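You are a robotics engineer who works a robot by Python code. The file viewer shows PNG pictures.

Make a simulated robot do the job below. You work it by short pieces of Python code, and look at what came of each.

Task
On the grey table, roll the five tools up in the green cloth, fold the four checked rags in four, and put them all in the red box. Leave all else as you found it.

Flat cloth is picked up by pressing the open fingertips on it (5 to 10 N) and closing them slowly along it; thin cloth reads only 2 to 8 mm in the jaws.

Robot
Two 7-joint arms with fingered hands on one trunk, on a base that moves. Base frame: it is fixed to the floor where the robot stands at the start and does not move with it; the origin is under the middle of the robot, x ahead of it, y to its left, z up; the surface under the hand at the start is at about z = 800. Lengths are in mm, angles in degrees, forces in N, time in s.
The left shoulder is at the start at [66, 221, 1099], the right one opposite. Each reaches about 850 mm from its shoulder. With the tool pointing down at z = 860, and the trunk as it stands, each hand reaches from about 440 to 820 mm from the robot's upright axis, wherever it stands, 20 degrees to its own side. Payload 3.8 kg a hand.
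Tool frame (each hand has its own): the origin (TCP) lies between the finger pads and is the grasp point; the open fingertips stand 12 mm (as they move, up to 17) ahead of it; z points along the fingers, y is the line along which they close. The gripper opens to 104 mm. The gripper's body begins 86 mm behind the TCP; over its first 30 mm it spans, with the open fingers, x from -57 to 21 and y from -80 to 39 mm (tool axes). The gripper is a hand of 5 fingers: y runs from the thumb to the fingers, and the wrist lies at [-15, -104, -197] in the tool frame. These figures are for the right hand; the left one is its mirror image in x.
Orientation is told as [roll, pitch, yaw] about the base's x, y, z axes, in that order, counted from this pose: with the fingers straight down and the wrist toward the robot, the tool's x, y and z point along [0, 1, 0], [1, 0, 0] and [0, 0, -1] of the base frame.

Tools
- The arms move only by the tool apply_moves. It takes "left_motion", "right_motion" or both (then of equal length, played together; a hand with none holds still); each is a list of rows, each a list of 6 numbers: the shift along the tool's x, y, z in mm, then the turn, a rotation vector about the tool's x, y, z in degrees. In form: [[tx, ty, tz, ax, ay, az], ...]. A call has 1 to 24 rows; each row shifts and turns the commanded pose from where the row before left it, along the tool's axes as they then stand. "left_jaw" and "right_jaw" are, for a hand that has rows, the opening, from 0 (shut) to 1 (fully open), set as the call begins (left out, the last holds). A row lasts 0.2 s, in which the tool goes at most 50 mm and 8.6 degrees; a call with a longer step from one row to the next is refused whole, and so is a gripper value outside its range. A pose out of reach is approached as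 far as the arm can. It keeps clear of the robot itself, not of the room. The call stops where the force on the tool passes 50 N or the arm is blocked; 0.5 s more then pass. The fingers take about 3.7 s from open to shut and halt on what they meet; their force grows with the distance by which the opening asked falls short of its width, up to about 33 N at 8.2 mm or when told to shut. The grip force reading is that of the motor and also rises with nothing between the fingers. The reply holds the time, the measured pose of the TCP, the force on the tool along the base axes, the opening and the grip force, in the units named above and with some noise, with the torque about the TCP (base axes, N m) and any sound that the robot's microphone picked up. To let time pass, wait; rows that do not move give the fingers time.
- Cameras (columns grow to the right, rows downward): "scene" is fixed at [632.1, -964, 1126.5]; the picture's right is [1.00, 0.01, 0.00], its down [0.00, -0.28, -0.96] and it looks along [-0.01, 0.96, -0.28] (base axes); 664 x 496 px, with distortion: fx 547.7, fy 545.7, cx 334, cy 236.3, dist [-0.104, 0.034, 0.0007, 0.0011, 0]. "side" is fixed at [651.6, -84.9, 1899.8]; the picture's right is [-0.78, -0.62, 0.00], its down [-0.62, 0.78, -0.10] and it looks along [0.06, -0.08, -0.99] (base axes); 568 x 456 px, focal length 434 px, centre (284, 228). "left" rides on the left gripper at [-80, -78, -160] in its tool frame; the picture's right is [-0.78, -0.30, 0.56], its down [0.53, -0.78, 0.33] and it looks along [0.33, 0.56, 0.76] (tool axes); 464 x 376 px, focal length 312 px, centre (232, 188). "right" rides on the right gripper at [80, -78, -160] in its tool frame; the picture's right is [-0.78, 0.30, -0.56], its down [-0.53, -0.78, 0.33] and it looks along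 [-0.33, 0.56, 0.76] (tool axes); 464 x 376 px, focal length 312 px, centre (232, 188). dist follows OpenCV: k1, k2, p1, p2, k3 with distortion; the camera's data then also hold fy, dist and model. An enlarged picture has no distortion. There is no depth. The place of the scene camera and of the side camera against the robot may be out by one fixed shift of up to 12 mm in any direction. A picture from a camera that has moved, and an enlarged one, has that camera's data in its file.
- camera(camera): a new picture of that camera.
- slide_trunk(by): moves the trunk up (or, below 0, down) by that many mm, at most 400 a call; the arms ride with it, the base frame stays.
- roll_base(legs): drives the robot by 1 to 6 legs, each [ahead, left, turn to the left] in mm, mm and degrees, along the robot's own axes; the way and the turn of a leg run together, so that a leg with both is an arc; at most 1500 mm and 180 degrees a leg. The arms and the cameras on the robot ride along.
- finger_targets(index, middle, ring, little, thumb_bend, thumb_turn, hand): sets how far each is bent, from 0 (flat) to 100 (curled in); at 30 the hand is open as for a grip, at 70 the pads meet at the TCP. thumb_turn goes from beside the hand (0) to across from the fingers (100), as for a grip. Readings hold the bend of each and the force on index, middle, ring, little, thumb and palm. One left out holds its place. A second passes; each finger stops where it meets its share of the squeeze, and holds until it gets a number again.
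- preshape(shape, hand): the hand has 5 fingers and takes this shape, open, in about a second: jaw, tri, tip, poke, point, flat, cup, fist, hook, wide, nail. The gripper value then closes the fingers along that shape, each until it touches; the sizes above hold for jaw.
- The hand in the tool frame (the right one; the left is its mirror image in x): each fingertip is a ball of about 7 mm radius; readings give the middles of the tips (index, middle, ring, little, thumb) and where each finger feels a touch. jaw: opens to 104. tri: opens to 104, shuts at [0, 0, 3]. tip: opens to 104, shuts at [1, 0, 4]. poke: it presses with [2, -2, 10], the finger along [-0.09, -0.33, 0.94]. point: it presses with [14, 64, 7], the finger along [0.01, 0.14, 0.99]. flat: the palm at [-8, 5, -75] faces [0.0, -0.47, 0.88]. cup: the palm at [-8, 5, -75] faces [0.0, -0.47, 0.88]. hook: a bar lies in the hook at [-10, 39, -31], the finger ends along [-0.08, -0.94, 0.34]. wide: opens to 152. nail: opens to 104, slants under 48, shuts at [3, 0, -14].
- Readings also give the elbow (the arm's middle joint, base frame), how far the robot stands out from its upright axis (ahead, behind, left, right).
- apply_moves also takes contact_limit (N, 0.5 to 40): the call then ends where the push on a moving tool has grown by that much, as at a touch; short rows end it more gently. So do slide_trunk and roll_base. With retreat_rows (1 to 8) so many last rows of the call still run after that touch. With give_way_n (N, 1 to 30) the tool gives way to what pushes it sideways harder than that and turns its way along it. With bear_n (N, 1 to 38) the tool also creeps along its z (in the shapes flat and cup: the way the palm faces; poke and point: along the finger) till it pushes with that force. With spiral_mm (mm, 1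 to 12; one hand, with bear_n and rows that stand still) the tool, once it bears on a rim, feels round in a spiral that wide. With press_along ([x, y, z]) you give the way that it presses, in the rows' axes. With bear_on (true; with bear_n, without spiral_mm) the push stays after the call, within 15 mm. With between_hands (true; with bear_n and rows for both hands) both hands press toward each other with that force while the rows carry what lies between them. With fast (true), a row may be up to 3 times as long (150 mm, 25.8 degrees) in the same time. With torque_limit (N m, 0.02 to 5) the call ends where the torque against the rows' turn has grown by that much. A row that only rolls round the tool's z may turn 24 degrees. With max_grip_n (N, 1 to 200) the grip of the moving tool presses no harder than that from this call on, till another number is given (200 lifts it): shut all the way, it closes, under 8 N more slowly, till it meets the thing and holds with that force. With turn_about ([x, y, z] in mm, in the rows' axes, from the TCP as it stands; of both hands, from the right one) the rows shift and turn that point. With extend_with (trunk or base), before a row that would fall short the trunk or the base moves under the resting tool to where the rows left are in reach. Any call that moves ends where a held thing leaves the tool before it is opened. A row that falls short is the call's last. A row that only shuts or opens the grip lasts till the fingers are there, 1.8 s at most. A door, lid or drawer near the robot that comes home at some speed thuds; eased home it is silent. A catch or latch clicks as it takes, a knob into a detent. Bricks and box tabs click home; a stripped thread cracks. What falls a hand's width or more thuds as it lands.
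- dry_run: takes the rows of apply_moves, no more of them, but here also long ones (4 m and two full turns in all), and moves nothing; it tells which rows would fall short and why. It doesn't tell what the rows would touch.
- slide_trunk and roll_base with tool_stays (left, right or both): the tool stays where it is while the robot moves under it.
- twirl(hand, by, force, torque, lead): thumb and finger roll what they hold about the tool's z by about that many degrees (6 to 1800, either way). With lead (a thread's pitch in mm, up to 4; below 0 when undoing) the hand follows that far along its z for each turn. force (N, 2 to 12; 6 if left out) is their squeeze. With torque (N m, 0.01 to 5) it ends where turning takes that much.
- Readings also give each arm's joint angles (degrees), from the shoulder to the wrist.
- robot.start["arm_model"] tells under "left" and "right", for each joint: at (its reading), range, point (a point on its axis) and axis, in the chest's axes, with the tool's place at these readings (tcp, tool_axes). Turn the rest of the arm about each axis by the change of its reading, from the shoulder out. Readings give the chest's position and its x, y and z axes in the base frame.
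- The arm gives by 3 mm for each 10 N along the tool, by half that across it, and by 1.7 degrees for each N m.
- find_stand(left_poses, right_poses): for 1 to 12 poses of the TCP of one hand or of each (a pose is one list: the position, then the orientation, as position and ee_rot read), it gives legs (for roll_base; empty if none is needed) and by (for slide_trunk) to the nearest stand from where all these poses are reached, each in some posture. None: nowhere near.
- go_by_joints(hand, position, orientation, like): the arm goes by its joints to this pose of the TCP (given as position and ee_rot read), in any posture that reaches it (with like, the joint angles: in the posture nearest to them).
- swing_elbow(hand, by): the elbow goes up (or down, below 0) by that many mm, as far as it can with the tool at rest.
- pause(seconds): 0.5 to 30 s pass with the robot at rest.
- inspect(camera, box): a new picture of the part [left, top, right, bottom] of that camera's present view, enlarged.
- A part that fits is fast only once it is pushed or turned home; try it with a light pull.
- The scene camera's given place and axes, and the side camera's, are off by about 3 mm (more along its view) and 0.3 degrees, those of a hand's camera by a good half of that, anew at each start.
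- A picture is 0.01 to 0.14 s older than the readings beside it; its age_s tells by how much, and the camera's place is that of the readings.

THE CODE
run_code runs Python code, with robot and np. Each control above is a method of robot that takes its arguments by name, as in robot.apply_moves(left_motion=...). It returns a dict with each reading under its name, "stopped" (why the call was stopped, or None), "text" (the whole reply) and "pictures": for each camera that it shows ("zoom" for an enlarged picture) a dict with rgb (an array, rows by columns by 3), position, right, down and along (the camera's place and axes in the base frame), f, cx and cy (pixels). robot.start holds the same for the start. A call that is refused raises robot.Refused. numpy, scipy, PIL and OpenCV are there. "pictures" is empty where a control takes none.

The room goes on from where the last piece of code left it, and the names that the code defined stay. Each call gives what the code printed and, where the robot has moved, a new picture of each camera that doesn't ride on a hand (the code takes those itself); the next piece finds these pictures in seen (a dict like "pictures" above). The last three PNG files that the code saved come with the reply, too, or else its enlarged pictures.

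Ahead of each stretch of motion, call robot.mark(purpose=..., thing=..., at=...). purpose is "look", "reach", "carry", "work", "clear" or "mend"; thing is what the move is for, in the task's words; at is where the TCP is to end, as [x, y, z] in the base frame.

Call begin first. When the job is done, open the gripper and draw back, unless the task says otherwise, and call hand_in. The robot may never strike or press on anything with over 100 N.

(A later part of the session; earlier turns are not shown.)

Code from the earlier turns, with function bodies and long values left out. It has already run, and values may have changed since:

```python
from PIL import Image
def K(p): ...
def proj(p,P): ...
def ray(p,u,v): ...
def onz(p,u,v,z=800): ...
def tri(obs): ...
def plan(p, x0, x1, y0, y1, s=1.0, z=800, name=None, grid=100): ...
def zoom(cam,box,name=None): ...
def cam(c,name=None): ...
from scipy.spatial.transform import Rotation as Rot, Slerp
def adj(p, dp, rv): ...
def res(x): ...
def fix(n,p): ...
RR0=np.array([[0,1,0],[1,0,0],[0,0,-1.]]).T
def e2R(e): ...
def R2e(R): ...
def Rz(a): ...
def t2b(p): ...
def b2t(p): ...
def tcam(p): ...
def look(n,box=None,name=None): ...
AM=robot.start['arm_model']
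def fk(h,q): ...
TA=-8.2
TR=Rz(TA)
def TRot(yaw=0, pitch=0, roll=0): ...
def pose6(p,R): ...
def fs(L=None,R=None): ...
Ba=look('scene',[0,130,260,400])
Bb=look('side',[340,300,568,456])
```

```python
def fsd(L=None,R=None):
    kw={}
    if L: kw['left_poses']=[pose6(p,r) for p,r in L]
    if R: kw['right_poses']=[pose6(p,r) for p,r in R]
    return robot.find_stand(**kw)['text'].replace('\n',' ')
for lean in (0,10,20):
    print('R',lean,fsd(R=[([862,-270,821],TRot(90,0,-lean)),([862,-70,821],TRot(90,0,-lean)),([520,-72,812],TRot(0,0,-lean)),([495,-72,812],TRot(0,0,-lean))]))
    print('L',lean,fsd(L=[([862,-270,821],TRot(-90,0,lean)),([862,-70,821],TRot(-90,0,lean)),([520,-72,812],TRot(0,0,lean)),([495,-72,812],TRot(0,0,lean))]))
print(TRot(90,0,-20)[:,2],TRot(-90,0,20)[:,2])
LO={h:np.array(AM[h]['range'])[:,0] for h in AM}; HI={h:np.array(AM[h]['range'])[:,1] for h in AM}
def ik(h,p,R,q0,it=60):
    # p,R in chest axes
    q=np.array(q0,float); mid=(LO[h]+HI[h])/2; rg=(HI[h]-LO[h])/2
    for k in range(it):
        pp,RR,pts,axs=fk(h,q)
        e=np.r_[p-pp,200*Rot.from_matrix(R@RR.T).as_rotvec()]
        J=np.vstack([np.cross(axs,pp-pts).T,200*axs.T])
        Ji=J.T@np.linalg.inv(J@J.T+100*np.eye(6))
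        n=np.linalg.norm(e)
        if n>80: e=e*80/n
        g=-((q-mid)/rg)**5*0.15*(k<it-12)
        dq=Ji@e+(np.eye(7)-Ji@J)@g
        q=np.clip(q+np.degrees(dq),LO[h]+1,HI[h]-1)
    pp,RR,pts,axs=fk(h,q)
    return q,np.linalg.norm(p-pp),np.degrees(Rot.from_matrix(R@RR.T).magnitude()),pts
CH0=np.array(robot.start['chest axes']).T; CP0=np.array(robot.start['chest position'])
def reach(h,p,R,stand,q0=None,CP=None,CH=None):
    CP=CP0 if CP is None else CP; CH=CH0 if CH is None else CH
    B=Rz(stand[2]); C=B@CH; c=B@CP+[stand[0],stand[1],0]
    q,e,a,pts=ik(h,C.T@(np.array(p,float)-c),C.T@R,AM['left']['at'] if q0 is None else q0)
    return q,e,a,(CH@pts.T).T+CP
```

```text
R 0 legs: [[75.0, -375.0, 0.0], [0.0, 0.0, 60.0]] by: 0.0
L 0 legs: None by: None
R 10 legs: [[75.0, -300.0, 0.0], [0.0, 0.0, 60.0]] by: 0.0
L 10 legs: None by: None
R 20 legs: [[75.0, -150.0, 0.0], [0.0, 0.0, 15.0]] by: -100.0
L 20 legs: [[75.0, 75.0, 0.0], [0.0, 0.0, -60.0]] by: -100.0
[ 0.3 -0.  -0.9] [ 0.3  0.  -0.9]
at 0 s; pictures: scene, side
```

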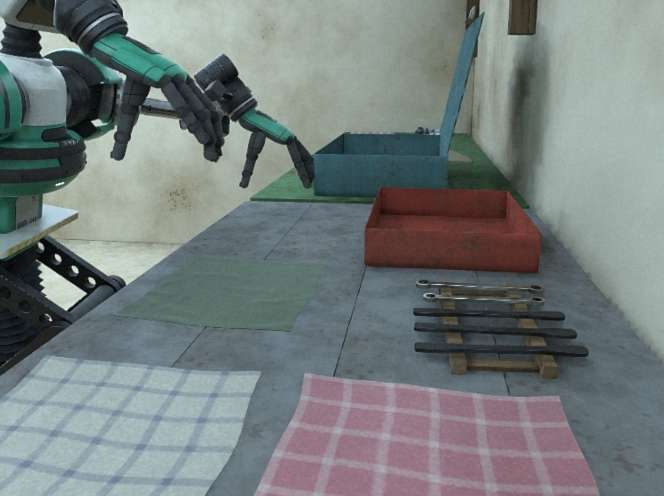

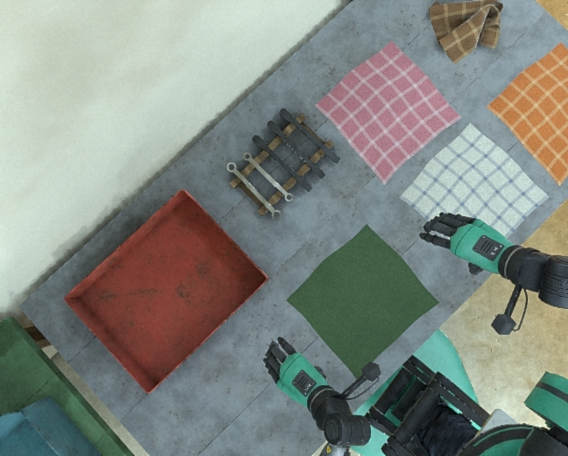

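```python
qR0=np.array(AM['left']['at'])
for lean in (0,8,14):
  for hd in (20,30,40,50,60):
    best=None
    for v in range(-450,-100,25):
        st=(130,v,hd); B=Rz(hd); sh=B@(CH0@np.array([39.7,-221,0])+CP0)+[130,v,0]
        d=[]
        for p,R in [([862,-270,821],TRot(90,0,-lean)),([862,-70,821],TRot(90,0,-lean)),([520,-72,812],TRot(0,0,-lean)),([495,-72,812],TRot(0,0,-lean))]:
            w=np.array(p)+R@[-15,-104.4,-197.3]; d.append(np.linalg.norm(w-sh))
        if best is None or max(d)<best[0]: best=(max(d),v,np.round(d))
    print(lean,hd,best)
for q4 in (2,10,20,30,40,60,120,144):
    q=np.array(AM['right']['at']); q[3]=q4; pts=fk('right',q)[2]; print(q4,np.linalg.norm(pts[5]-pts[1]))
```

```text
0 20 (np.float64(629.1140020385292), -125, array([618., 629., 282., 270.]))
0 30 (np.float64(594.6146503378397), -125, array([592., 595., 246., 235.]))
0 40 (np.float64(569.1532044171449), -150, array([568., 569., 229., 220.]))
0 50 (np.float64(551.7314437803865), -175, array([552., 549., 213., 206.]))
0 60 (np.float64(538.6142596834328), -225, array([537., 539., 219., 214.]))
8 20 (np.float64(602.4051283115252), -125, array([590., 602., 304., 293.]))
8 30 (np.float64(567.7428275085285), -125, array([565., 568., 268., 258.]))
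8 40 (np.float64(542.2884972854721), -150, array([541., 542., 252., 244.]))
8 50 (np.float64(524.9777232895286), -175, array([525., 522., 237., 230.]))
8 60 (np.float64(511.8558523031066), -225, array([510., 512., 244., 239.]))
14 20 (np.float64(582.9061924067978), -125, array([571., 583., 322., 311.]))
14 30 (np.float64(548.1378183044405), -125, array([545., 548., 286., 277.]))
14 40 (np.float64(522.7097472772359), -150, array([522., 523., 271., 264.]))
14 50 (np.float64(505.50439021280636), -175, array([506., 502., 256., 250.]))
14 60 (np.float64(492.3910723247806), -225, array([491., 492., 263., 259.]))
2 620.986980952387
10 622.8551367130285
20 620.9375801417142
30 614.3101979647842
40 603.023950951477
60 566.8575224566822
120 362.6262554646892
144 250.25181752743816
at 0 s; pictures: none, as the robot has not moved
```

```python
def wd(h,p,R,st):
    sg=1 if h=='left' else -1
    sh=Rz(st[2])@(CH0@np.array([39.7,221*sg,0])+CP0)+[st[0],st[1],0]
    return np.linalg.norm(np.array(p)+R@[15*sg,-104.4,-197.3]-sh)
for lean in (0,6):
  for hd,v in ((40,-225),(45,-250),(45,-280),(50,-290),(55,-310),(60,-340),(68,-361)):
    st=(125,v,hd); out=[]; q=np.array(AM['left']['at'])
    for p,R in [([862,-270,821],TRot(90,0,-lean)),([862,-70,821],TRot(90,0,-lean)),([520,-72,812],TRot(0,0,-lean)),([495,-72,812],TRot(0,0,-lean))]:
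        q,e,a,pts=reach('right',p,R,st,q)
        out.append((int(wd('right',p,R,st)),int(e),int(np.min(np.minimum(q-LO['right'],HI['right']-q)))))
    print(lean,hd,v,out,q,pts[3])
```

```text
0 40 -225 [(565, 0, 42), (592, 0, 43), (295, 0, 5), (288, 0, 7)] [ 100.2   39.5 -107.7  136.1   51.2 -105.8  137.4] [ 309.3 -385.1 1084.6]
0 45 -250 [(554, 0, 44), (584, 0, 45), (299, 0, 5), (293, 0, 8)] [ 100.7   41.3 -107.9  135.1   52.9 -106.3  139.6] [ 304.2 -392.6 1086.8]
0 45 -280 [(554, 0, 47), (594, 0, 43), (327, 0, 6), (321, 0, 10)] [ 102.8   35.8 -108.4  129.1   55.8 -104.2  139.5] [ 319.8 -369.1 1095.4]
0 50 -290 [(546, 0, 39), (583, 0, 47), (317, 0, 5), (312, 0, 9)] [ 101.9   40.9 -108.1  131.1   55.5 -105.7  141. ] [ 305.5 -391.1 1091.6]
0 55 -310 [(538, 0, 32), (577, 0, 51), (316, 0, 5), (312, 0, 8)] [ 101.2   44.7 -107.4  131.1   55.9 -106.7  142. ] [ 293.7 -406.4 1089.1]
0 60 -340 [(533, 0, 31), (576, 0, 53), (325, 0, 5), (321, 0, 8)] [ 100.8   47.3 -106.6  129.1   56.6 -107.   142.4] [ 285.3 -416.2 1087.9]
0 68 -361 [(528, 0, 34), (567, 0, 48), (314, 0, 4), (310, 0, 5)] [  97.1   56.5 -103.3  131.5   55.2 -109.2  142.8] [ 250.5 -448.7 1078. ]
6 40 -225 [(544, 0, 48), (572, 0, 50), (314, 0, 7), (307, 0, 11)] [ 108.8   33.3 -114.   132.1   61.2 -103.   138. ] [ 324.7 -358.7 1120.2]
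6 45 -250 [(534, 0, 42), (565, 0, 52), (318, 0, 7), (312, 0, 11)] [ 108.8   35.4 -114.1  131.    62.5 -103.6  139.6] [ 319.4 -368.3 1119.6]
6 45 -280 [(534, 0, 47), (575, 0, 52), (346, 0, 9), (340, 0, 13)] [ 109.7   30.3 -113.8  124.9   64.8 -101.8  138.5] [ 331.1 -345.  1125.1]
6 50 -290 [(525, 0, 39), (564, 0, 55), (336, 0, 8), (331, 0, 11)] [ 109.    35.6 -113.8  126.9   64.6 -103.4  140.2] [ 319.  -368.9 1120.6]
6 55 -310 [(518, 0, 35), (558, 0, 58), (336, 0, 7), (331, 0, 10)] [ 108.3   39.6 -113.4  126.9   64.7 -104.5  141. ] [ 308.3 -386.2 1116.4]
6 60 -340 [(513, 0, 35), (557, 0, 61), (344, 0, 7), (341, 0, 9)] [ 107.7   42.5 -112.7  124.8   65.1 -105.2  140.9] [ 300.1 -398.  1112.9]
6 68 -361 [(507, 0, 37), (548, 0, 52), (333, 0, 5), (330, 0, 7)] [ 104.9   52.1 -110.4  127.2   63.4 -107.9  141.5] [ 267.9 -434.4 1100.7]
at 0 s; pictures: none, as the robot has not moved
```

```python
Tt=look('side',[220,100,350,222])
im=plan(Tt,740,980,-310,-20,4,z=824,name='p1.png',grid=20)
Ts=look('scene',[405,275,515,365]); Ts2=look('scene',[500,275,610,385])
Image.fromarray(np.hstack([Ts['rgb'],Ts2['rgb']])).save('p2.png')
```

```text
at 0 s; pictures: p1.png, p2.png
```

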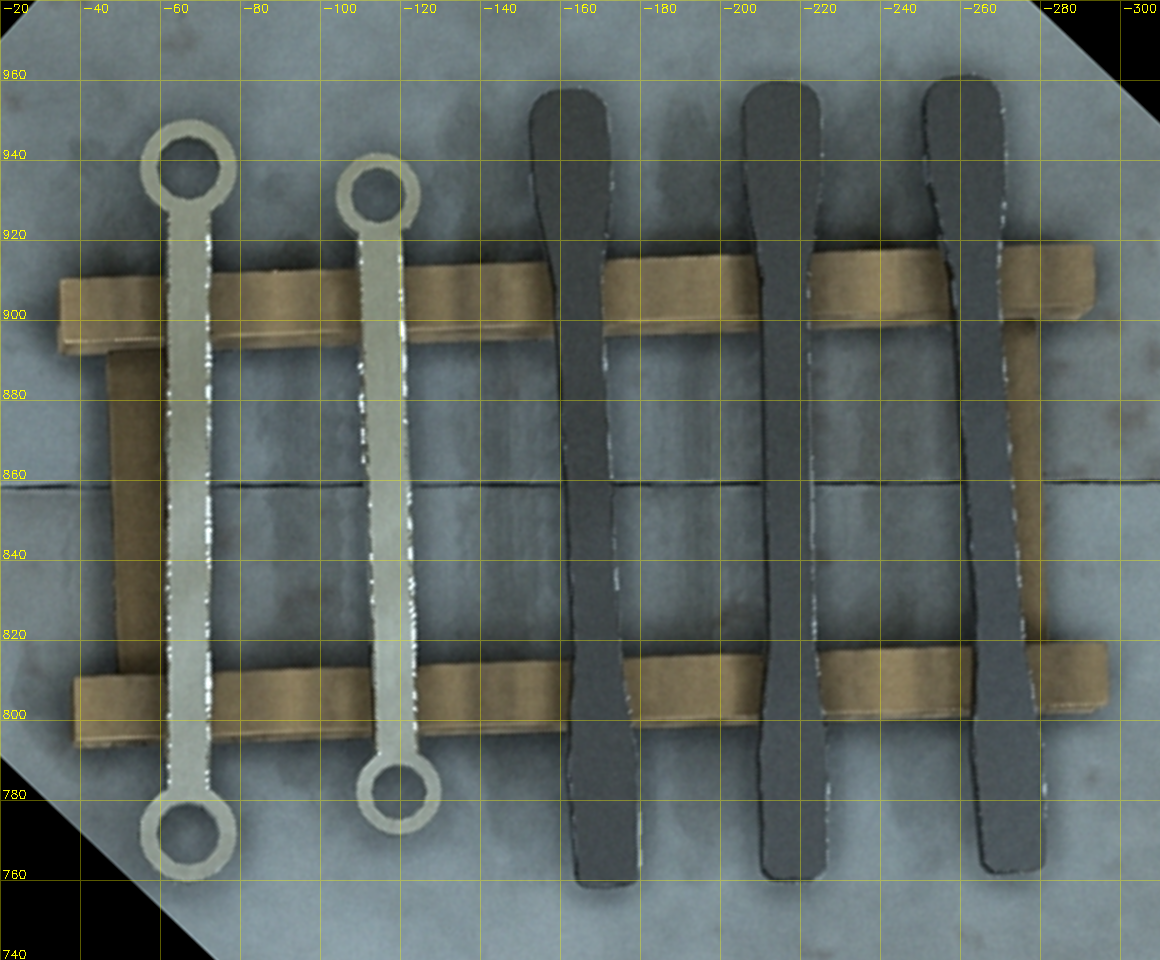

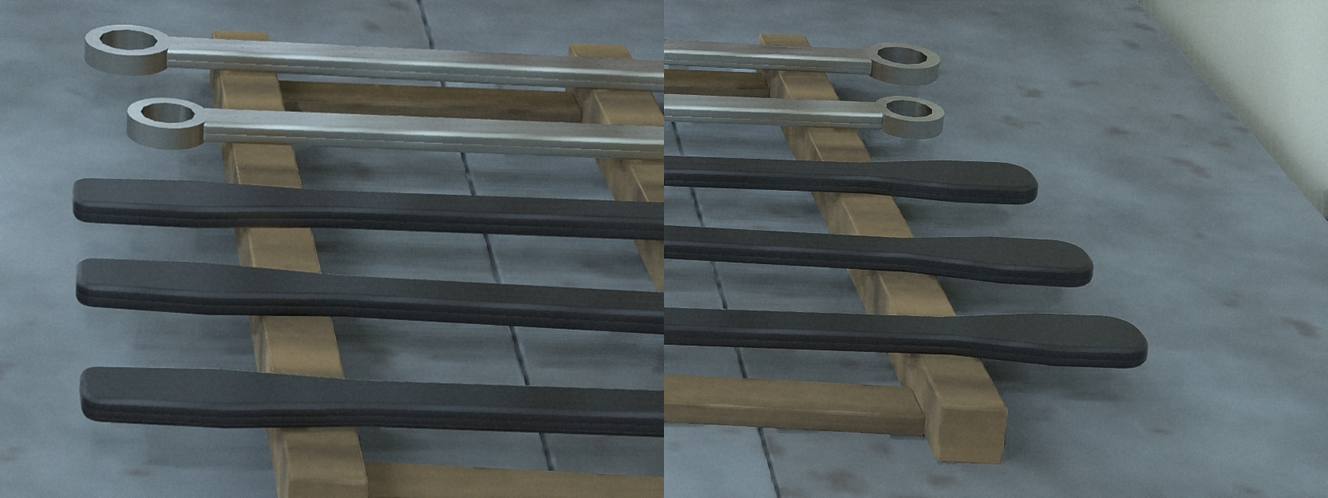

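```python
ST=dict(robot.start); LOG=[]
def upd(r):
    for k,v in r.items():
        if k not in('pictures','text'): ST[k]=v
    LOG.append({k:v for k,v in r.items() if k!='pictures'})
    return r
def cur(h): return b2t(ST[h+'_position']), TR.T@e2R(ST[h+'_ee_rot'])
def base():
    x,y,hd=ST['robot x, y, heading']; p=b2t([x,y,0]); return np.array([p[0],p[1],hd-TA])
def tips(h):
    p,R=cur(h); return p+np.array(ST[h+'_fingertips'])@R.T
def show(hs=('left','right'),more=False):
    print('t',ST['t'],'stopped',ST.get('stopped'),'base',base(),'chest',b2t(ST['chest position']))
    for h in ([hs] if isinstance(hs,str) else hs):
        p,R=cur(h)
        print(' ',h,p,'rpy',R2e(R),'F',b2t(ST[h+'_contact_force']),'T',np.round(b2t(ST[h+'_torque']),2).tolist(),'gap',ST[h+'_finger_gap'],'grip',ST[h+'_gripper_force'],'ff',ST[h+'_finger forces'])
        if more: print('    tips',ST[h+'_fingertips'],'q',ST[h+'_joint angles'],'elbow',b2t(ST[h+'_elbow']))
def mark(purpose,thing,at): robot.mark(purpose=purpose,thing=thing,at=[round(float(v),1) for v in t2b(at)])
def traj(W,v=40,w=7.5,sm=1.6,start=None):
    # W: {hand:[(p,R),...]}, v: mm a row (one, or one a segment). Corners are rounded, ends eased.
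    hs=list(W); n=len(W[hs[0]]); v=np.broadcast_to(v,(n,)).astype(float)
    P={};Q={}
    for h in hs:
        p0,R0_=(start or {}).get(h) or cur(h); P[h]=[np.array(p0)];Q[h]=[R0_]
        for p,R in W[h]:
            P[h].append(np.array(p,float)); Q[h].append(Q[h][-1] if R is None else R)
    T=[0]
    for i in range(n):
        T.append(T[-1]+max(1e-3,*[max(np.linalg.norm(P[h][i+1]-P[h][i])/v[i],np.degrees(Rot.from_matrix(Q[h][i+1]@Q[h][i].T).magnitude())/w) for h in hs]))
    T=np.array(T); N=max(1,int(np.ceil(T[-1]+sm-0.15))); out={}
    for h in hs:
        sl=Slerp(T,Rot.from_matrix(np.array(Q[h]))); A=np.array(P[h]); o=[(A[0],Q[h][0])]
        for k in range(1,N+1):
            t=k*(T[-1]+sm)/N; ts=np.clip(np.linspace(t-sm,t,15),0,T[-1])
            o.append((np.array([np.interp(ts,T,A[:,j]).mean() for j in range(3)]),sl(ts).mean().as_matrix()))
        out[h]=o
    return out
def rows(o):
    return [[round(float(x),3) for x in np.r_[Ra_.T@(pb-pa),np.degrees(Rot.from_matrix(Ra_.T@Rb_).as_rotvec())]] for (pa,Ra_),(pb,Rb_) in zip(o[:-1],o[1:])]
def move(L=None,R=None,v=40,w=7.5,sm=1.6,jaw=None,dry=False,hold=0,start=None,**kw):
    W={}
    if L: W['left']=L
    if R: W['right']=R
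    tr=traj(W,v,w,sm,start); rw={h:rows(tr[h])+[[0]*6]*hold for h in W}; N=len(next(iter(rw.values())))
    if dry:
        if N>24:
            idx=np.unique(np.round(np.linspace(0,N-hold,25)).astype(int)); rw={h:rows([tr[h][i] for i in idx]) for h in W}
        t=robot.dry_run(**{h+'_motion':rw[h] for h in W})['text']; print(N,'rows:',[l for l in t.split('\n') if 'fingertips' not in l]); return t
    nc=int(np.ceil(N/24)); cuts=np.round(np.linspace(0,N,nc+1)).astype(int)
    for c in range(nc):
        a={h+'_motion':rw[h][cuts[c]:cuts[c+1]] for h in W}
        if jaw is not None and c==0:
            for h in W:
                j=jaw.get(h) if isinstance(jaw,dict) else jaw
                if j is not None: a[h+'_jaw']=float(j)
        r=upd(robot.apply_moves(**a,**kw))
        if r['stopped']: print('STOPPED:',r['stopped']); break
    return r
def legto(u,v,hd):
    b=base(); th=np.radians(hd-b[2]); d=(Rz(-b[2])@[u-b[0],v-b[1],0])[:2]
    if abs(th)>1e-4: d=(Rz(-np.degrees(th)/2)@[d[0],d[1],0])[:2]*(th/2)/np.sin(th/2)
    return [round(float(d[0]),1),round(float(d[1]),1),round(float(np.degrees(th)),2)]
TOOLS={'S1':(855,-67,0),'S2':(856.7,-117,1.95),'L1':(858,-166.8,2.7),'L2':(860,-216.8,0.9),'L3':(861,-266.8,3.6)}
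print(legto(112,-280,50))
mark('reach','the five tools',[621,-157,1043])
r=upd(robot.roll_base(legs=[legto(112,-280,50)])); print(r['text']); show(more=True)
```

```text
[-40.1, -304.1, 41.8]
t: 2.5
left_position: [410.4, 93.9, 932.5]
left_ee_rot: [0.1, 0.3, 43.0]
left_contact_force: [-0.2, 0.0, 0.3]
left_torque: [-0.01, 0.0, 0.0]
left_finger_gap: 103.7
left_gripper_force: 0.1
left_shape: jaw
left_bend: [30.0, 30.0, 30.0, 30.0, 30.0, 97.0]
left_finger forces: [0.0, 0.0, 0.1, 0.1, 0.1, 0.1]
left_fingertips: [[-5.7, 58.0, 3.2], [10.7, 58.9, 3.1], [28.7, 59.8, 0.3], [43.0, 57.4, -18.7], [-0.2, -58.9, 1.6]]
left_joint angles: [85.8, 35.0, -68.6, 117.1, 47.6, -97.2, 71.5]
left_elbow: [54.0, 195.7, 1039.9]
right_position: [590.4, -229.0, 1043.1]
right_ee_rot: [0.1, -0.3, 42.8]
right_contact_force: [-0.9, -0.6, 0.2]
right_torque: [0.07, -0.11, -0.02]
right_finger_gap: 103.7
right_gripper_force: 0.1
right_shape: jaw
right_bend: [30.0, 30.0, 30.0, 30.0, 30.0, 97.0]
right_finger forces: [0.1, 0.1, 0.1, 0.0, 0.1, 0.0]
right_fingertips: [[6.0, 58.6, 3.6], [-10.5, 59.4, 3.8], [-27.9, 59.0, 0.1], [-43.0, 57.0, -19.3], [0.1, -59.0, 2.6]]
right_joint angles: [44.0, 111.8, -10.7, 132.5, 96.8, -64.0, 39.7]
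right_elbow: [430.9, -626.9, 1201.1]
trunk travel left (down, up): [-181.0, 275.0]
robot x, y, heading: [73.4, -287.1, 42.4]
stands out: [580.0, 360.0, 430.0, 570.0]
chest position: [89.5, -267.1, 1106.2]
chest axes: [[0.7216, 0.6636, -0.1973], [-0.6771, 0.7359, -0.0012], [0.1444, 0.1344, 0.9804]]
t 2.5 stopped None base [ 113.6 -273.7   50.6] chest [ 126.7 -251.6 1106.2]
  left [392.8 151.5 932.5] rpy [ 0.1  0.3 51.2] F [-0.2 -0.   0.3] T [-0.01, -0.0, 0.0] gap 103.7 grip 0.1 ff [0.0, 0.0, 0.1, 0.1, 0.1, 0.1]
    tips [[-5.7, 58.0, 3.2], [10.7, 58.9, 3.1], [28.7, 59.8, 0.3], [43.0, 57.4, -18.7], [-0.2, -58.9, 1.6]] q [85.8, 35.0, -68.6, 117.1, 47.6, -97.2, 71.5] elbow [  25.5  201.4 1039.9]
  right [ 617.  -142.5 1043.1] rpy [ 0.1 -0.3 51. ] F [-0.8 -0.7  0.2] T [0.08, -0.1, -0.02] gap 103.7 grip 0.1 ff [0.1, 0.1, 0.1, 0.0, 0.1, 0.0]
    tips [[6.0, 58.6, 3.6], [-10.5, 59.4, 3.8], [-27.9, 59.0, 0.1], [-43.0, 57.0, -19.3], [0.1, -59.0, 2.6]] q [44.0, 111.8, -10.7, 132.5, 96.8, -64.0, 39.7] elbow [ 515.9 -559.  1201.1]
at 2 s; pictures: scene, side
```

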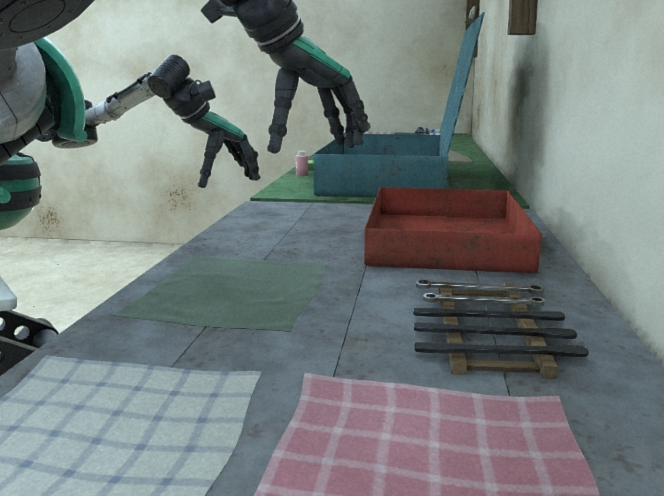

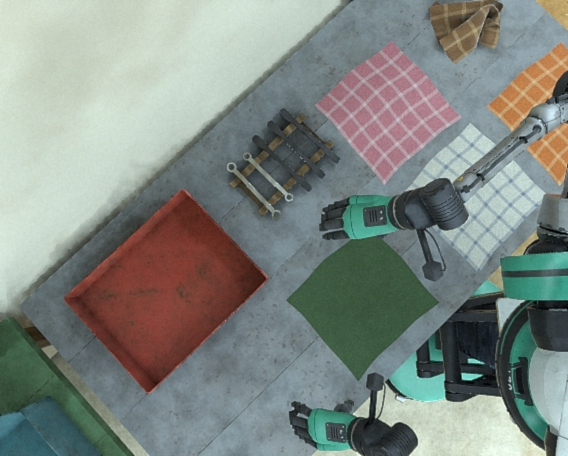

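```python
for lean in (0,3):
    move(R=[([855,-67,870],TRot(90,0,-lean)),([855,-67,820],None),([855,-67,860],None),([600,-75,865],TRot(20,0,-lean)),([521,-75,850],TRot(0,0,-lean)),([521,-75,810],None),([493,-75,810],None),([493,-75,860],None),([861,-267,870],TRot(93,0,-lean)),([861,-267,820],None)],dry=True)
Rp=look('right'); plan(Rp,600,1000,-400,100,2,z=824,name='p1.png',grid=20);
```

```text
40 rows: ['every row is in reach']
40 rows: ['every row is in reach']
at 2 s; pictures: scene, side, p1.png
```

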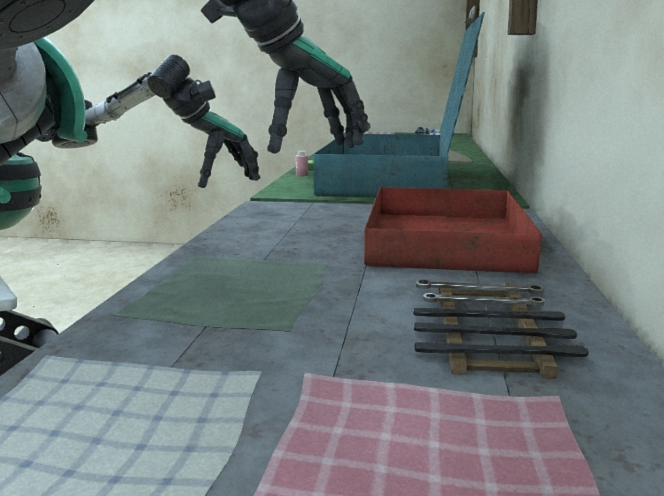

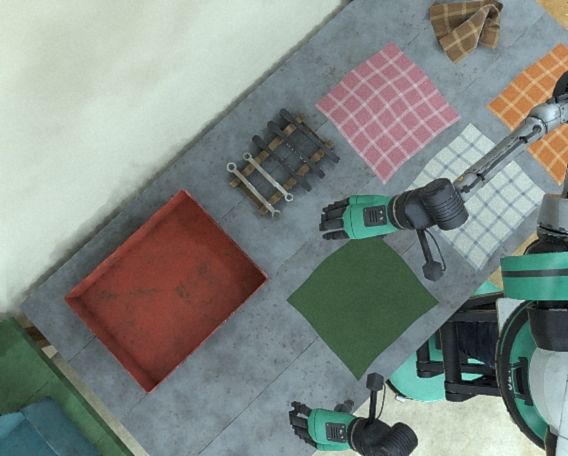

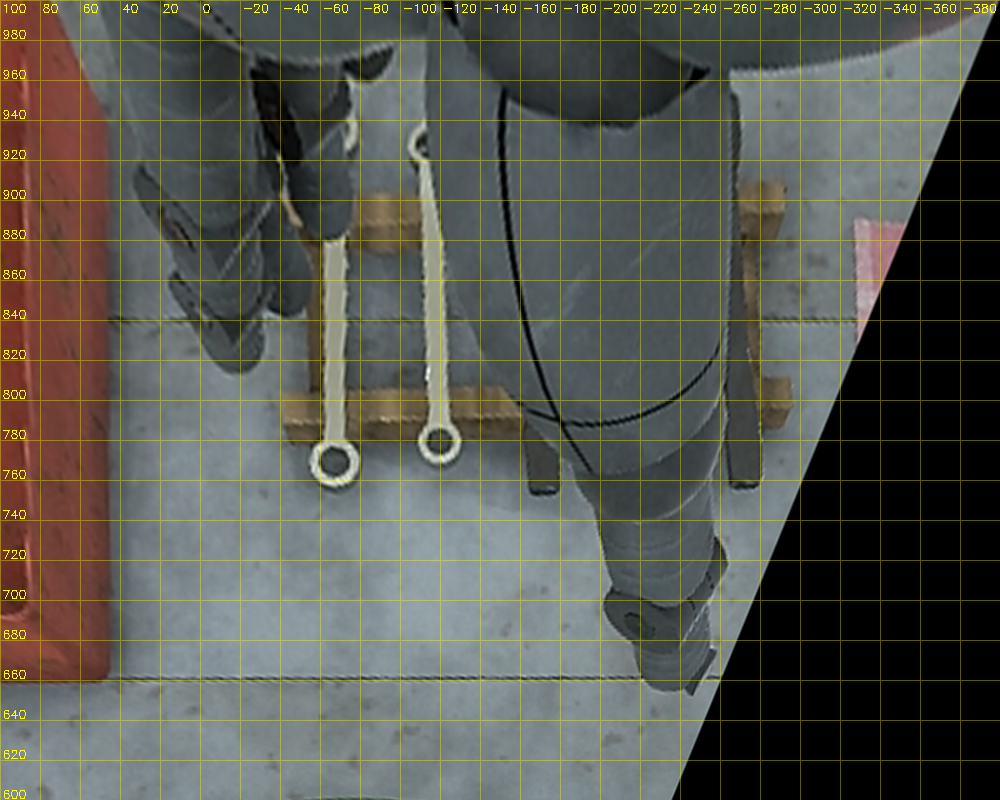

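```python
mark('reach','the five tools (big spanner)',[855,-67,821])
upd(robot.preshape(shape='tri',hand='right')); show('right',True)
move(R=[([830,-72,900],TRot(87)),([855,-67,858],TRot(90))],v=[32,20],jaw=0.27); show('right',True)
Rp=look('right',name='h.png'); plan(Rp,740,980,-250,0,4,z=824,name='p1.png',grid=20);
Sc=look('scene',[400,190,600,340],name='p2.png')
```

```text
t 3.4 stopped None base [ 113.6 -273.6   50.6] chest [ 127.7 -252.4 1106.2]
  right [ 618.  -143.7 1042.8] rpy [ 0.2 -0.4 50.9] F [-0.4 -0.8  0.2] T [0.09, -0.05, -0.01] gap 102.0 grip 0.1 ff [0.1, 0.0, 0.1, 0.0, 0.1, 0.0]
    tips [[9.4, 57.5, 3.7], [-8.7, 59.1, 3.3], [-25.7, -6.8, -51.9], [-36.5, -9.2, -55.7], [0.1, -59.0, 2.6]] q [44.0, 111.8, -10.7, 132.5, 96.7, -64.0, 39.7] elbow [ 515.  -559.2 1201.1]
t 6.5 stopped None base [ 113.6 -273.6   50.6] chest [ 127.6 -252.3 1106.3]
  right [854.7 -66.7 857.5] rpy [-0.   0.2 89.8] F [-0.8 -0.5 -0.1] T [0.08, -0.11, -0.07] gap 26.1 grip 0.1 ff [0.0, 0.0, 0.0, 0.1, 0.0, 0.1]
    tips [[9.5, 21.0, 3.4], [-8.8, 20.5, 3.3], [-24.8, -7.4, -55.4], [-36.1, -8.2, -62.1], [-0.1, -22.2, 2.7]] q [-61.0, 125.2, 46.2, 53.7, 150.6, -52.3, -64.2] elbow [ 613.9 -363.2 1135.9]
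at 7 s; pictures: scene, side, h.png, p1.png, p2.png
```

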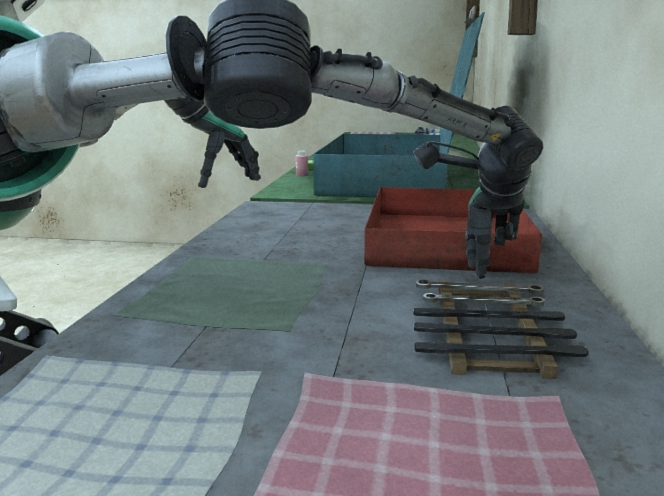

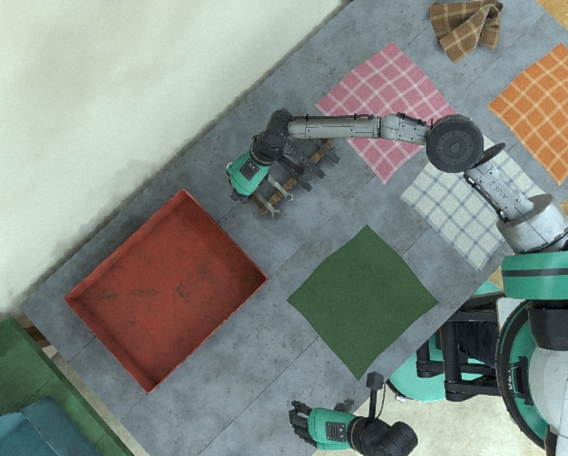

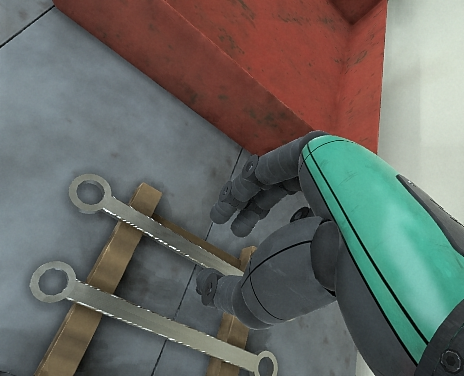

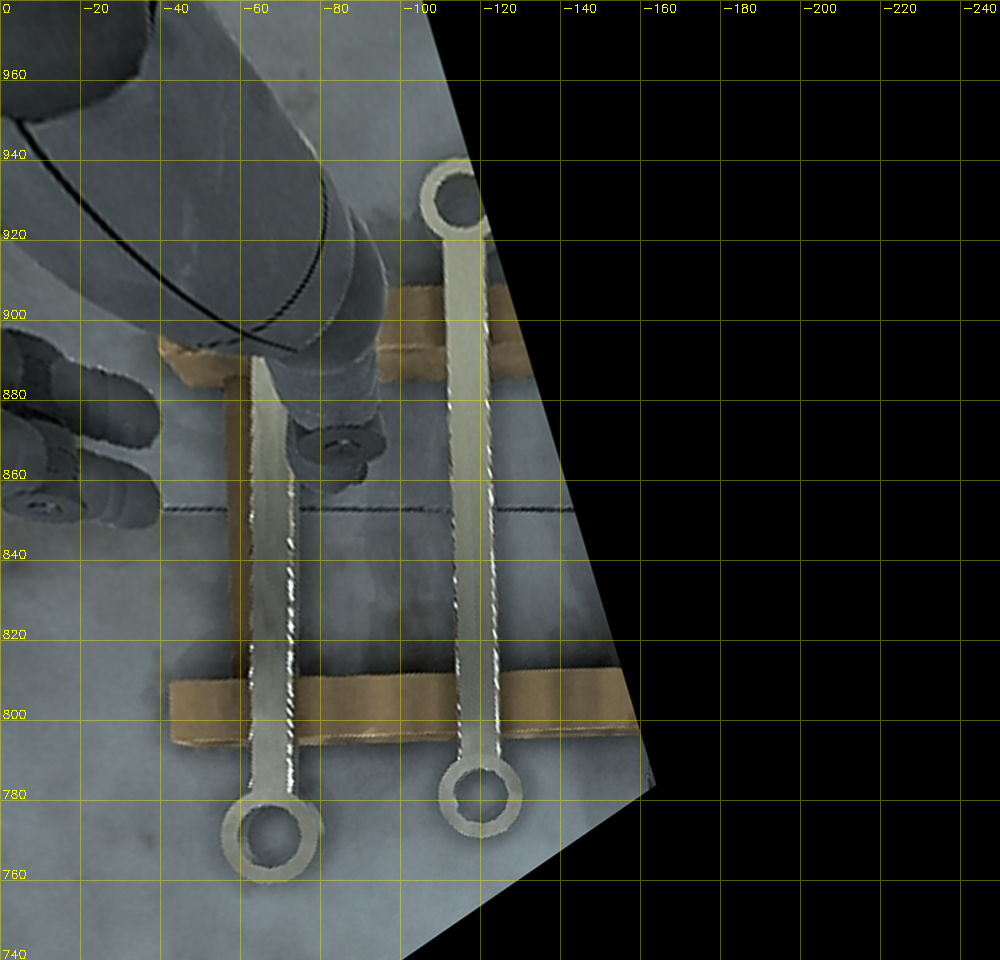

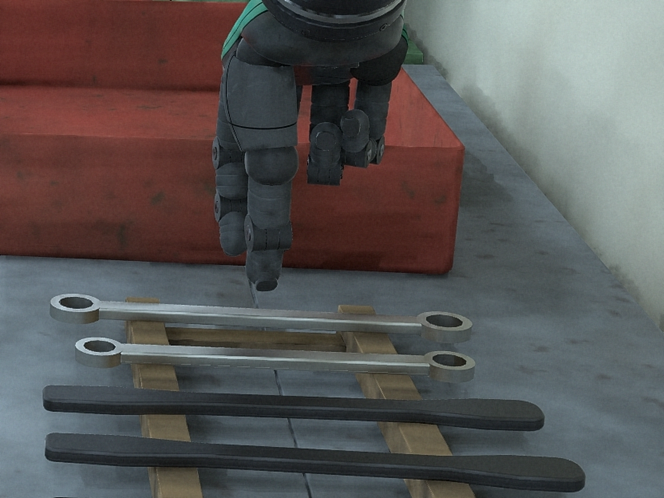

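```python
def still(hs,n=1,jaw=None,**kw):
    hs=[hs] if isinstance(hs,str) else hs
    a={h+'_motion':[[0]*6]*n for h in hs}
    if jaw is not None:
        for h in hs:
            j=jaw.get(h) if isinstance(jaw,dict) else jaw
            if j is not None: a[h+'_jaw']=float(j)
    r=upd(robot.apply_moves(**a,**kw))
    if r['stopped']: print('STOPPED:',r['stopped'])
    return r
move(R=[([855,-67.6,824],TRot(90))],v=14); show('right')
r=still('right',1,jaw=0,max_grip_n=18); show('right',True)
print(r['text'][-600:])
Sc=look('scene',[420,230,560,335],name='p2.png')
```

```text
t 7.7 stopped None base [ 113.6 -273.6   50.6] chest [ 127.7 -252.3 1106.3]
  right [854.9 -67.3 823.8] rpy [ 0.1 -0.3 90.3] F [-0.3 -0.6  0.3] T [0.06, -0.04, -0.03] gap 26.1 grip 0.1 ff [0.0, 0.0, 0.1, 0.0, 0.0, 0.0]
t 9.9 stopped None base [ 113.6 -273.6   50.6] chest [ 127.8 -252.3 1106.3]
  right [855.4 -67.6 824.3] rpy [ 0.1 -0.3 90.2] F [ 0.1 -0.3  0.1] T [0.04, 0.01, -0.01] gap 3.0 grip 17.9 ff [9.8, 8.5, 0.0, 0.1, 18.2, 0.1]
    tips [[6.9, 9.3, 5.5], [-7.5, 10.0, 4.0], [-25.0, -6.8, -63.7], [-35.1, -7.1, -68.9], [-1.1, -10.8, 3.0]] q [-66.7, 125.7, 48.5, 51.6, 153.1, -50.4, -68.2] elbow [ 616.4 -358.8 1119. ]
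 [[6.9, 9.3, 5.5], [-7.5, 10.0, 4.0], [-25.0, -6.8, -63.7], [-35.1, -7.1, -68.9], [-1.1, -10.8, 3.0]]
right_touch: [[8.5, 3.5, 5.2], [-8.8, 4.9, 3.5], -, -, [0.2, -6.4, 2.5]]
right_joint angles: [-66.7, 125.7, 48.5, 51.6, 153.1, -50.4, -68.2]
right_elbow: [558.9, -443.0, 1119.0]
right joints allow a turn about the tool's z of: [50.0, 0.0]
trunk travel left (down, up): [-181.0, 275.0]
robot x, y, heading: [73.4, -287.0, 42.4]
stands out: [690.0, 360.0, 430.0, 590.0]
chest position: [90.5, -267.9, 1106.3]
chest axes: [[0.7221, 0.663, -0.1972], [-0.6763, 0.7366, 0.0001], [0.1453, 0.1333, 0.9804]]
at 10 s; pictures: scene, side, p2.png
```

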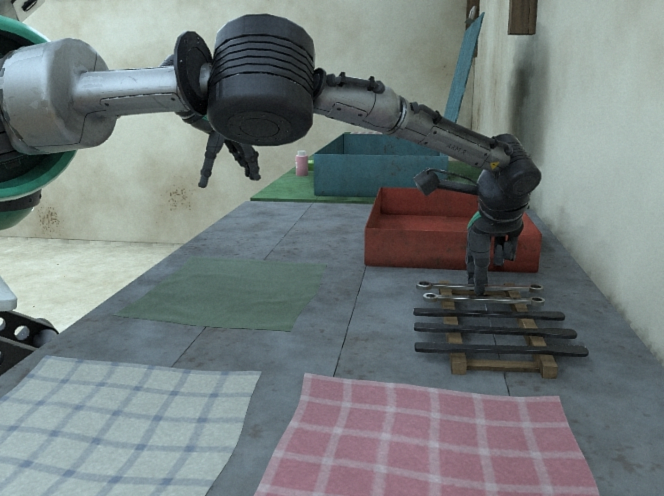

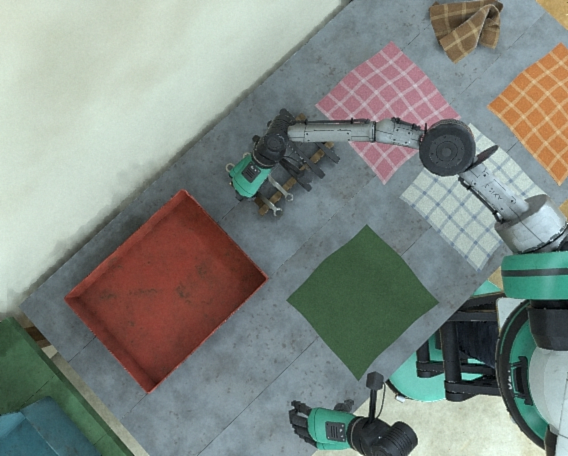

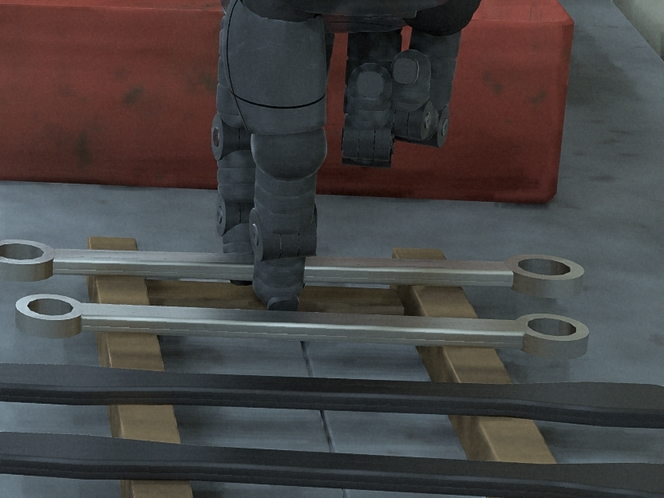

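```python
mark('carry','the five tools (big spanner)',[521,-75,815])
W=[([852,-68,866],TRot(90)),([600,-75,866],TRot(15)),([521,-75,848],TRot(0)),([521,-75,824],TRot(0))]
t=move(R=W,v=[22,36,30,16],dry=True)
if 'every row' in t:
    move(R=W,v=[22,36,30,16]); show('right',True)
    Sd=look('side',[270,200,450,380]); Sc=look('scene',[160,200,340,335])
```

```text
18 rows: ['every row is in reach']
t 14.1 stopped None base [ 113.6 -273.6   50.6] chest [ 127.7 -252.5 1105.6]
  right [519.9 -74.1 824.3] rpy [-0.3  0.1  0.1] F [-0.4 -0.5 -0.8] T [0.07, -0.06, 0.02] gap 2.9 grip 17.8 ff [10.4, 8.3, 0.0, 0.0, 18.9, 0.0]
    tips [[8.5, 9.3, 5.5], [-7.5, 10.0, 4.0], [-25.3, -3.9, -66.4], [-37.3, -6.9, -71.1], [1.0, -11.3, 3.1]] q [-48.0, 140.6, 44.9, 134.0, 66.4, -85.6, 143.8] elbow [ 591.1 -301.7 1201.1]
at 14 s; pictures: scene, side, 070_zoom.png, 071_zoom.png
```

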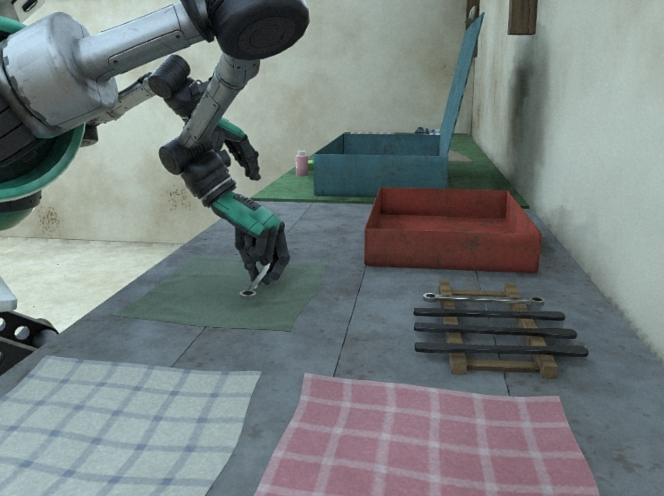

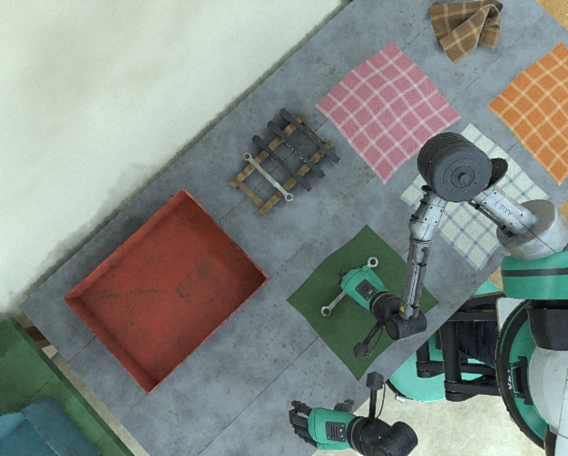

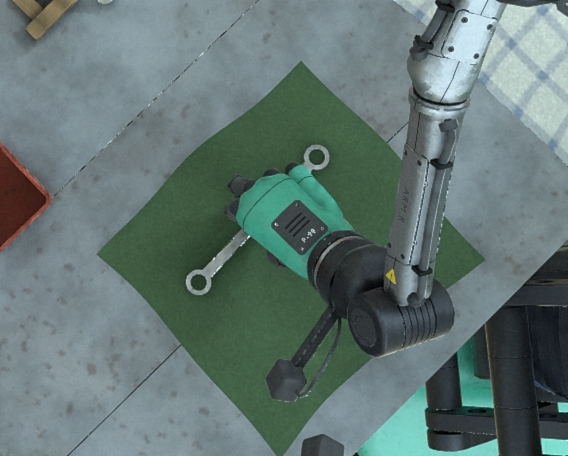

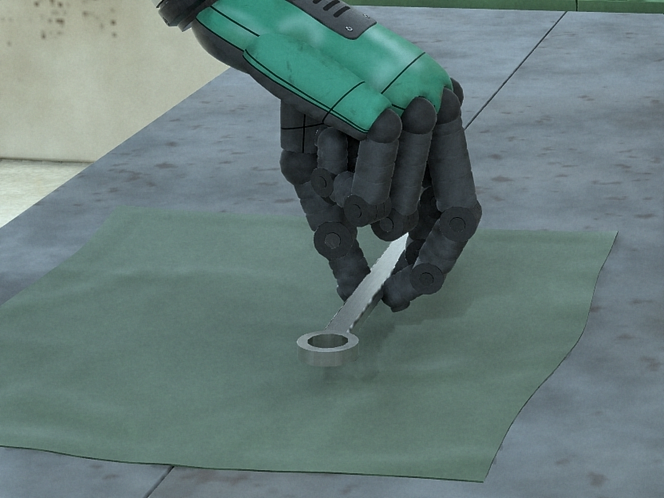

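```python
a,e=tri([(Sd,316.5,157.5),(Sc,327.5,341)]); print(a,e)
b=onz(Sd,198.5,282,a[2]); print(b,np.degrees(np.arctan2((a-b)[0],(b-a)[1])),(a+b)/2)
yw=-np.degrees(np.arctan2((a-b)[0],(b-a)[1]))
r=move(R=[([521,-75,810],TRot(yw))],v=4,contact_limit=2.5); show('right',True)
Sc=look('scene',[200,240,320,330])
```

```text
[ 523.3 -157.1  828.5] [array([0.1, 0.1]), array([0.3, 0. ])]
[516.4   8.3 828.5] 2.3945451485480223 [519.9 -74.4 828.5]
STOPPED: stopped in row 6 (right hand): the force on the tool changed by as much as was asked; the commanded pose now lies on the row's line, as far along as the tool got
t 15.8 stopped stopped in row 6 (right hand): the force on the tool changed by as much as was asked; the commanded pose now lies on the row's line, as far along as the tool got base [ 113.6 -273.6   50.6] chest [ 127.2 -253.1 1108. ]
  right [521.6 -74.9 814.4] rpy [ 0.1 -0.2 -1.9] F [-0.2 -0.3  0.3] T [0.06, -0.03, 0.02] gap 2.3 grip 18.4 ff [9.5, 8.8, 0.0, 0.0, 18.2, 0.0]
    tips [[8.6, 8.5, 5.0], [-7.5, 10.0, 4.0], [-25.3, -3.9, -66.4], [-37.3, -6.9, -71.1], [-1.3, -10.4, 3.9]] q [-53.6, 139.2, 47.5, 132.8, 63.4, -88.5, 145.4] elbow [ 598.2 -301.8 1182.1]
at 16 s; pictures: scene, side, 074_zoom.png
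```

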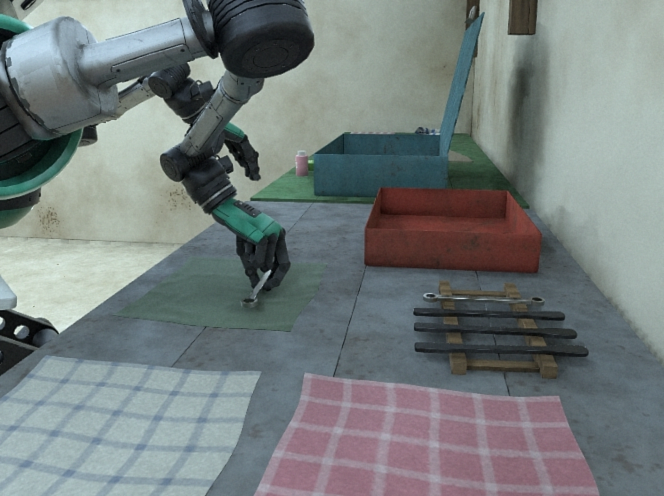

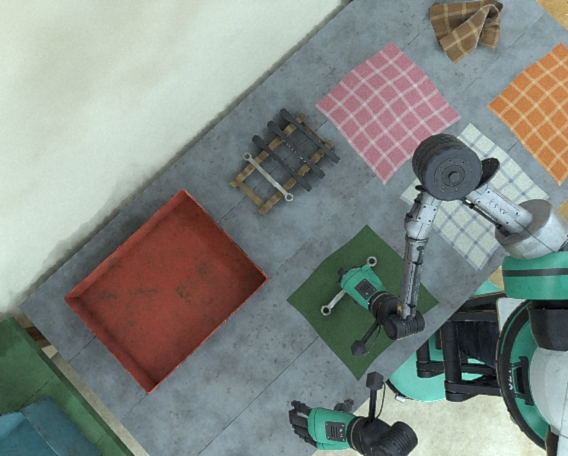

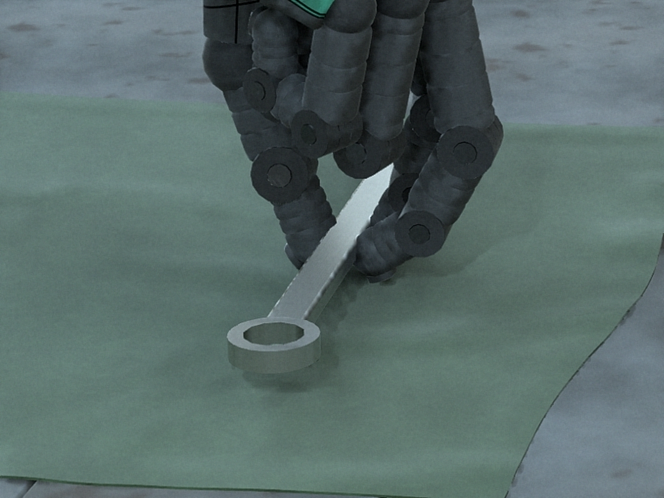

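```python
mark('clear','the five tools (big spanner)',[521,-75,850])
still('right',1,jaw=0.2)
def to_tool(k,z=850):
    u,v,a=TOOLS[k]; p,R=cur('right')
    mark('reach','the five tools ('+k+')',[u,v,826])
    W=[(p+[0,0,42],R),([u-40,v,872],TRot(80+a)),([u,v-0.6,z],TRot(90+a))]
    t=move(R=W,v=[22,40,22],dry=True)
    if 'every row' in t: move(R=W,v=[22,40,22],jaw=0.27); show('right',True)
to_tool('S2')
Rp=look('right'); plan(Rp,740,980,-250,0,3,z=824,name='p1.png',grid=20);
Sd=look('side',[270,200,450,380]); plan(Sd,320,640,-250,100,2.5,z=806,name='p2.png',grid=20);
```

```text
17 rows: ['every row is in reach']
t 21.9 stopped None base [ 113.6 -273.6   50.6] chest [ 127.6 -252.2 1105.3]
  right [ 857.  -117.5  849.5] rpy [ 0.3  0.  92. ] F [-0.5 -0.9  0.1] T [0.11, -0.06, -0.05] gap 28.7 grip 0.0 ff [0.0, 0.0, 0.0, 0.1, 0.0, 0.1]
    tips [[9.2, 21.3, 4.5], [-8.7, 21.2, 4.2], [-25.2, -6.6, -55.1], [-36.6, -7.4, -62.1], [0.6, -21.4, 2.6]] q [-60.2, 117.4, 48.3, 57.3, 147.2, -55.3, -68.6] elbow [ 612.6 -401.9 1126.9]
at 22 s; pictures: scene, side, p1.png, p2.png
```

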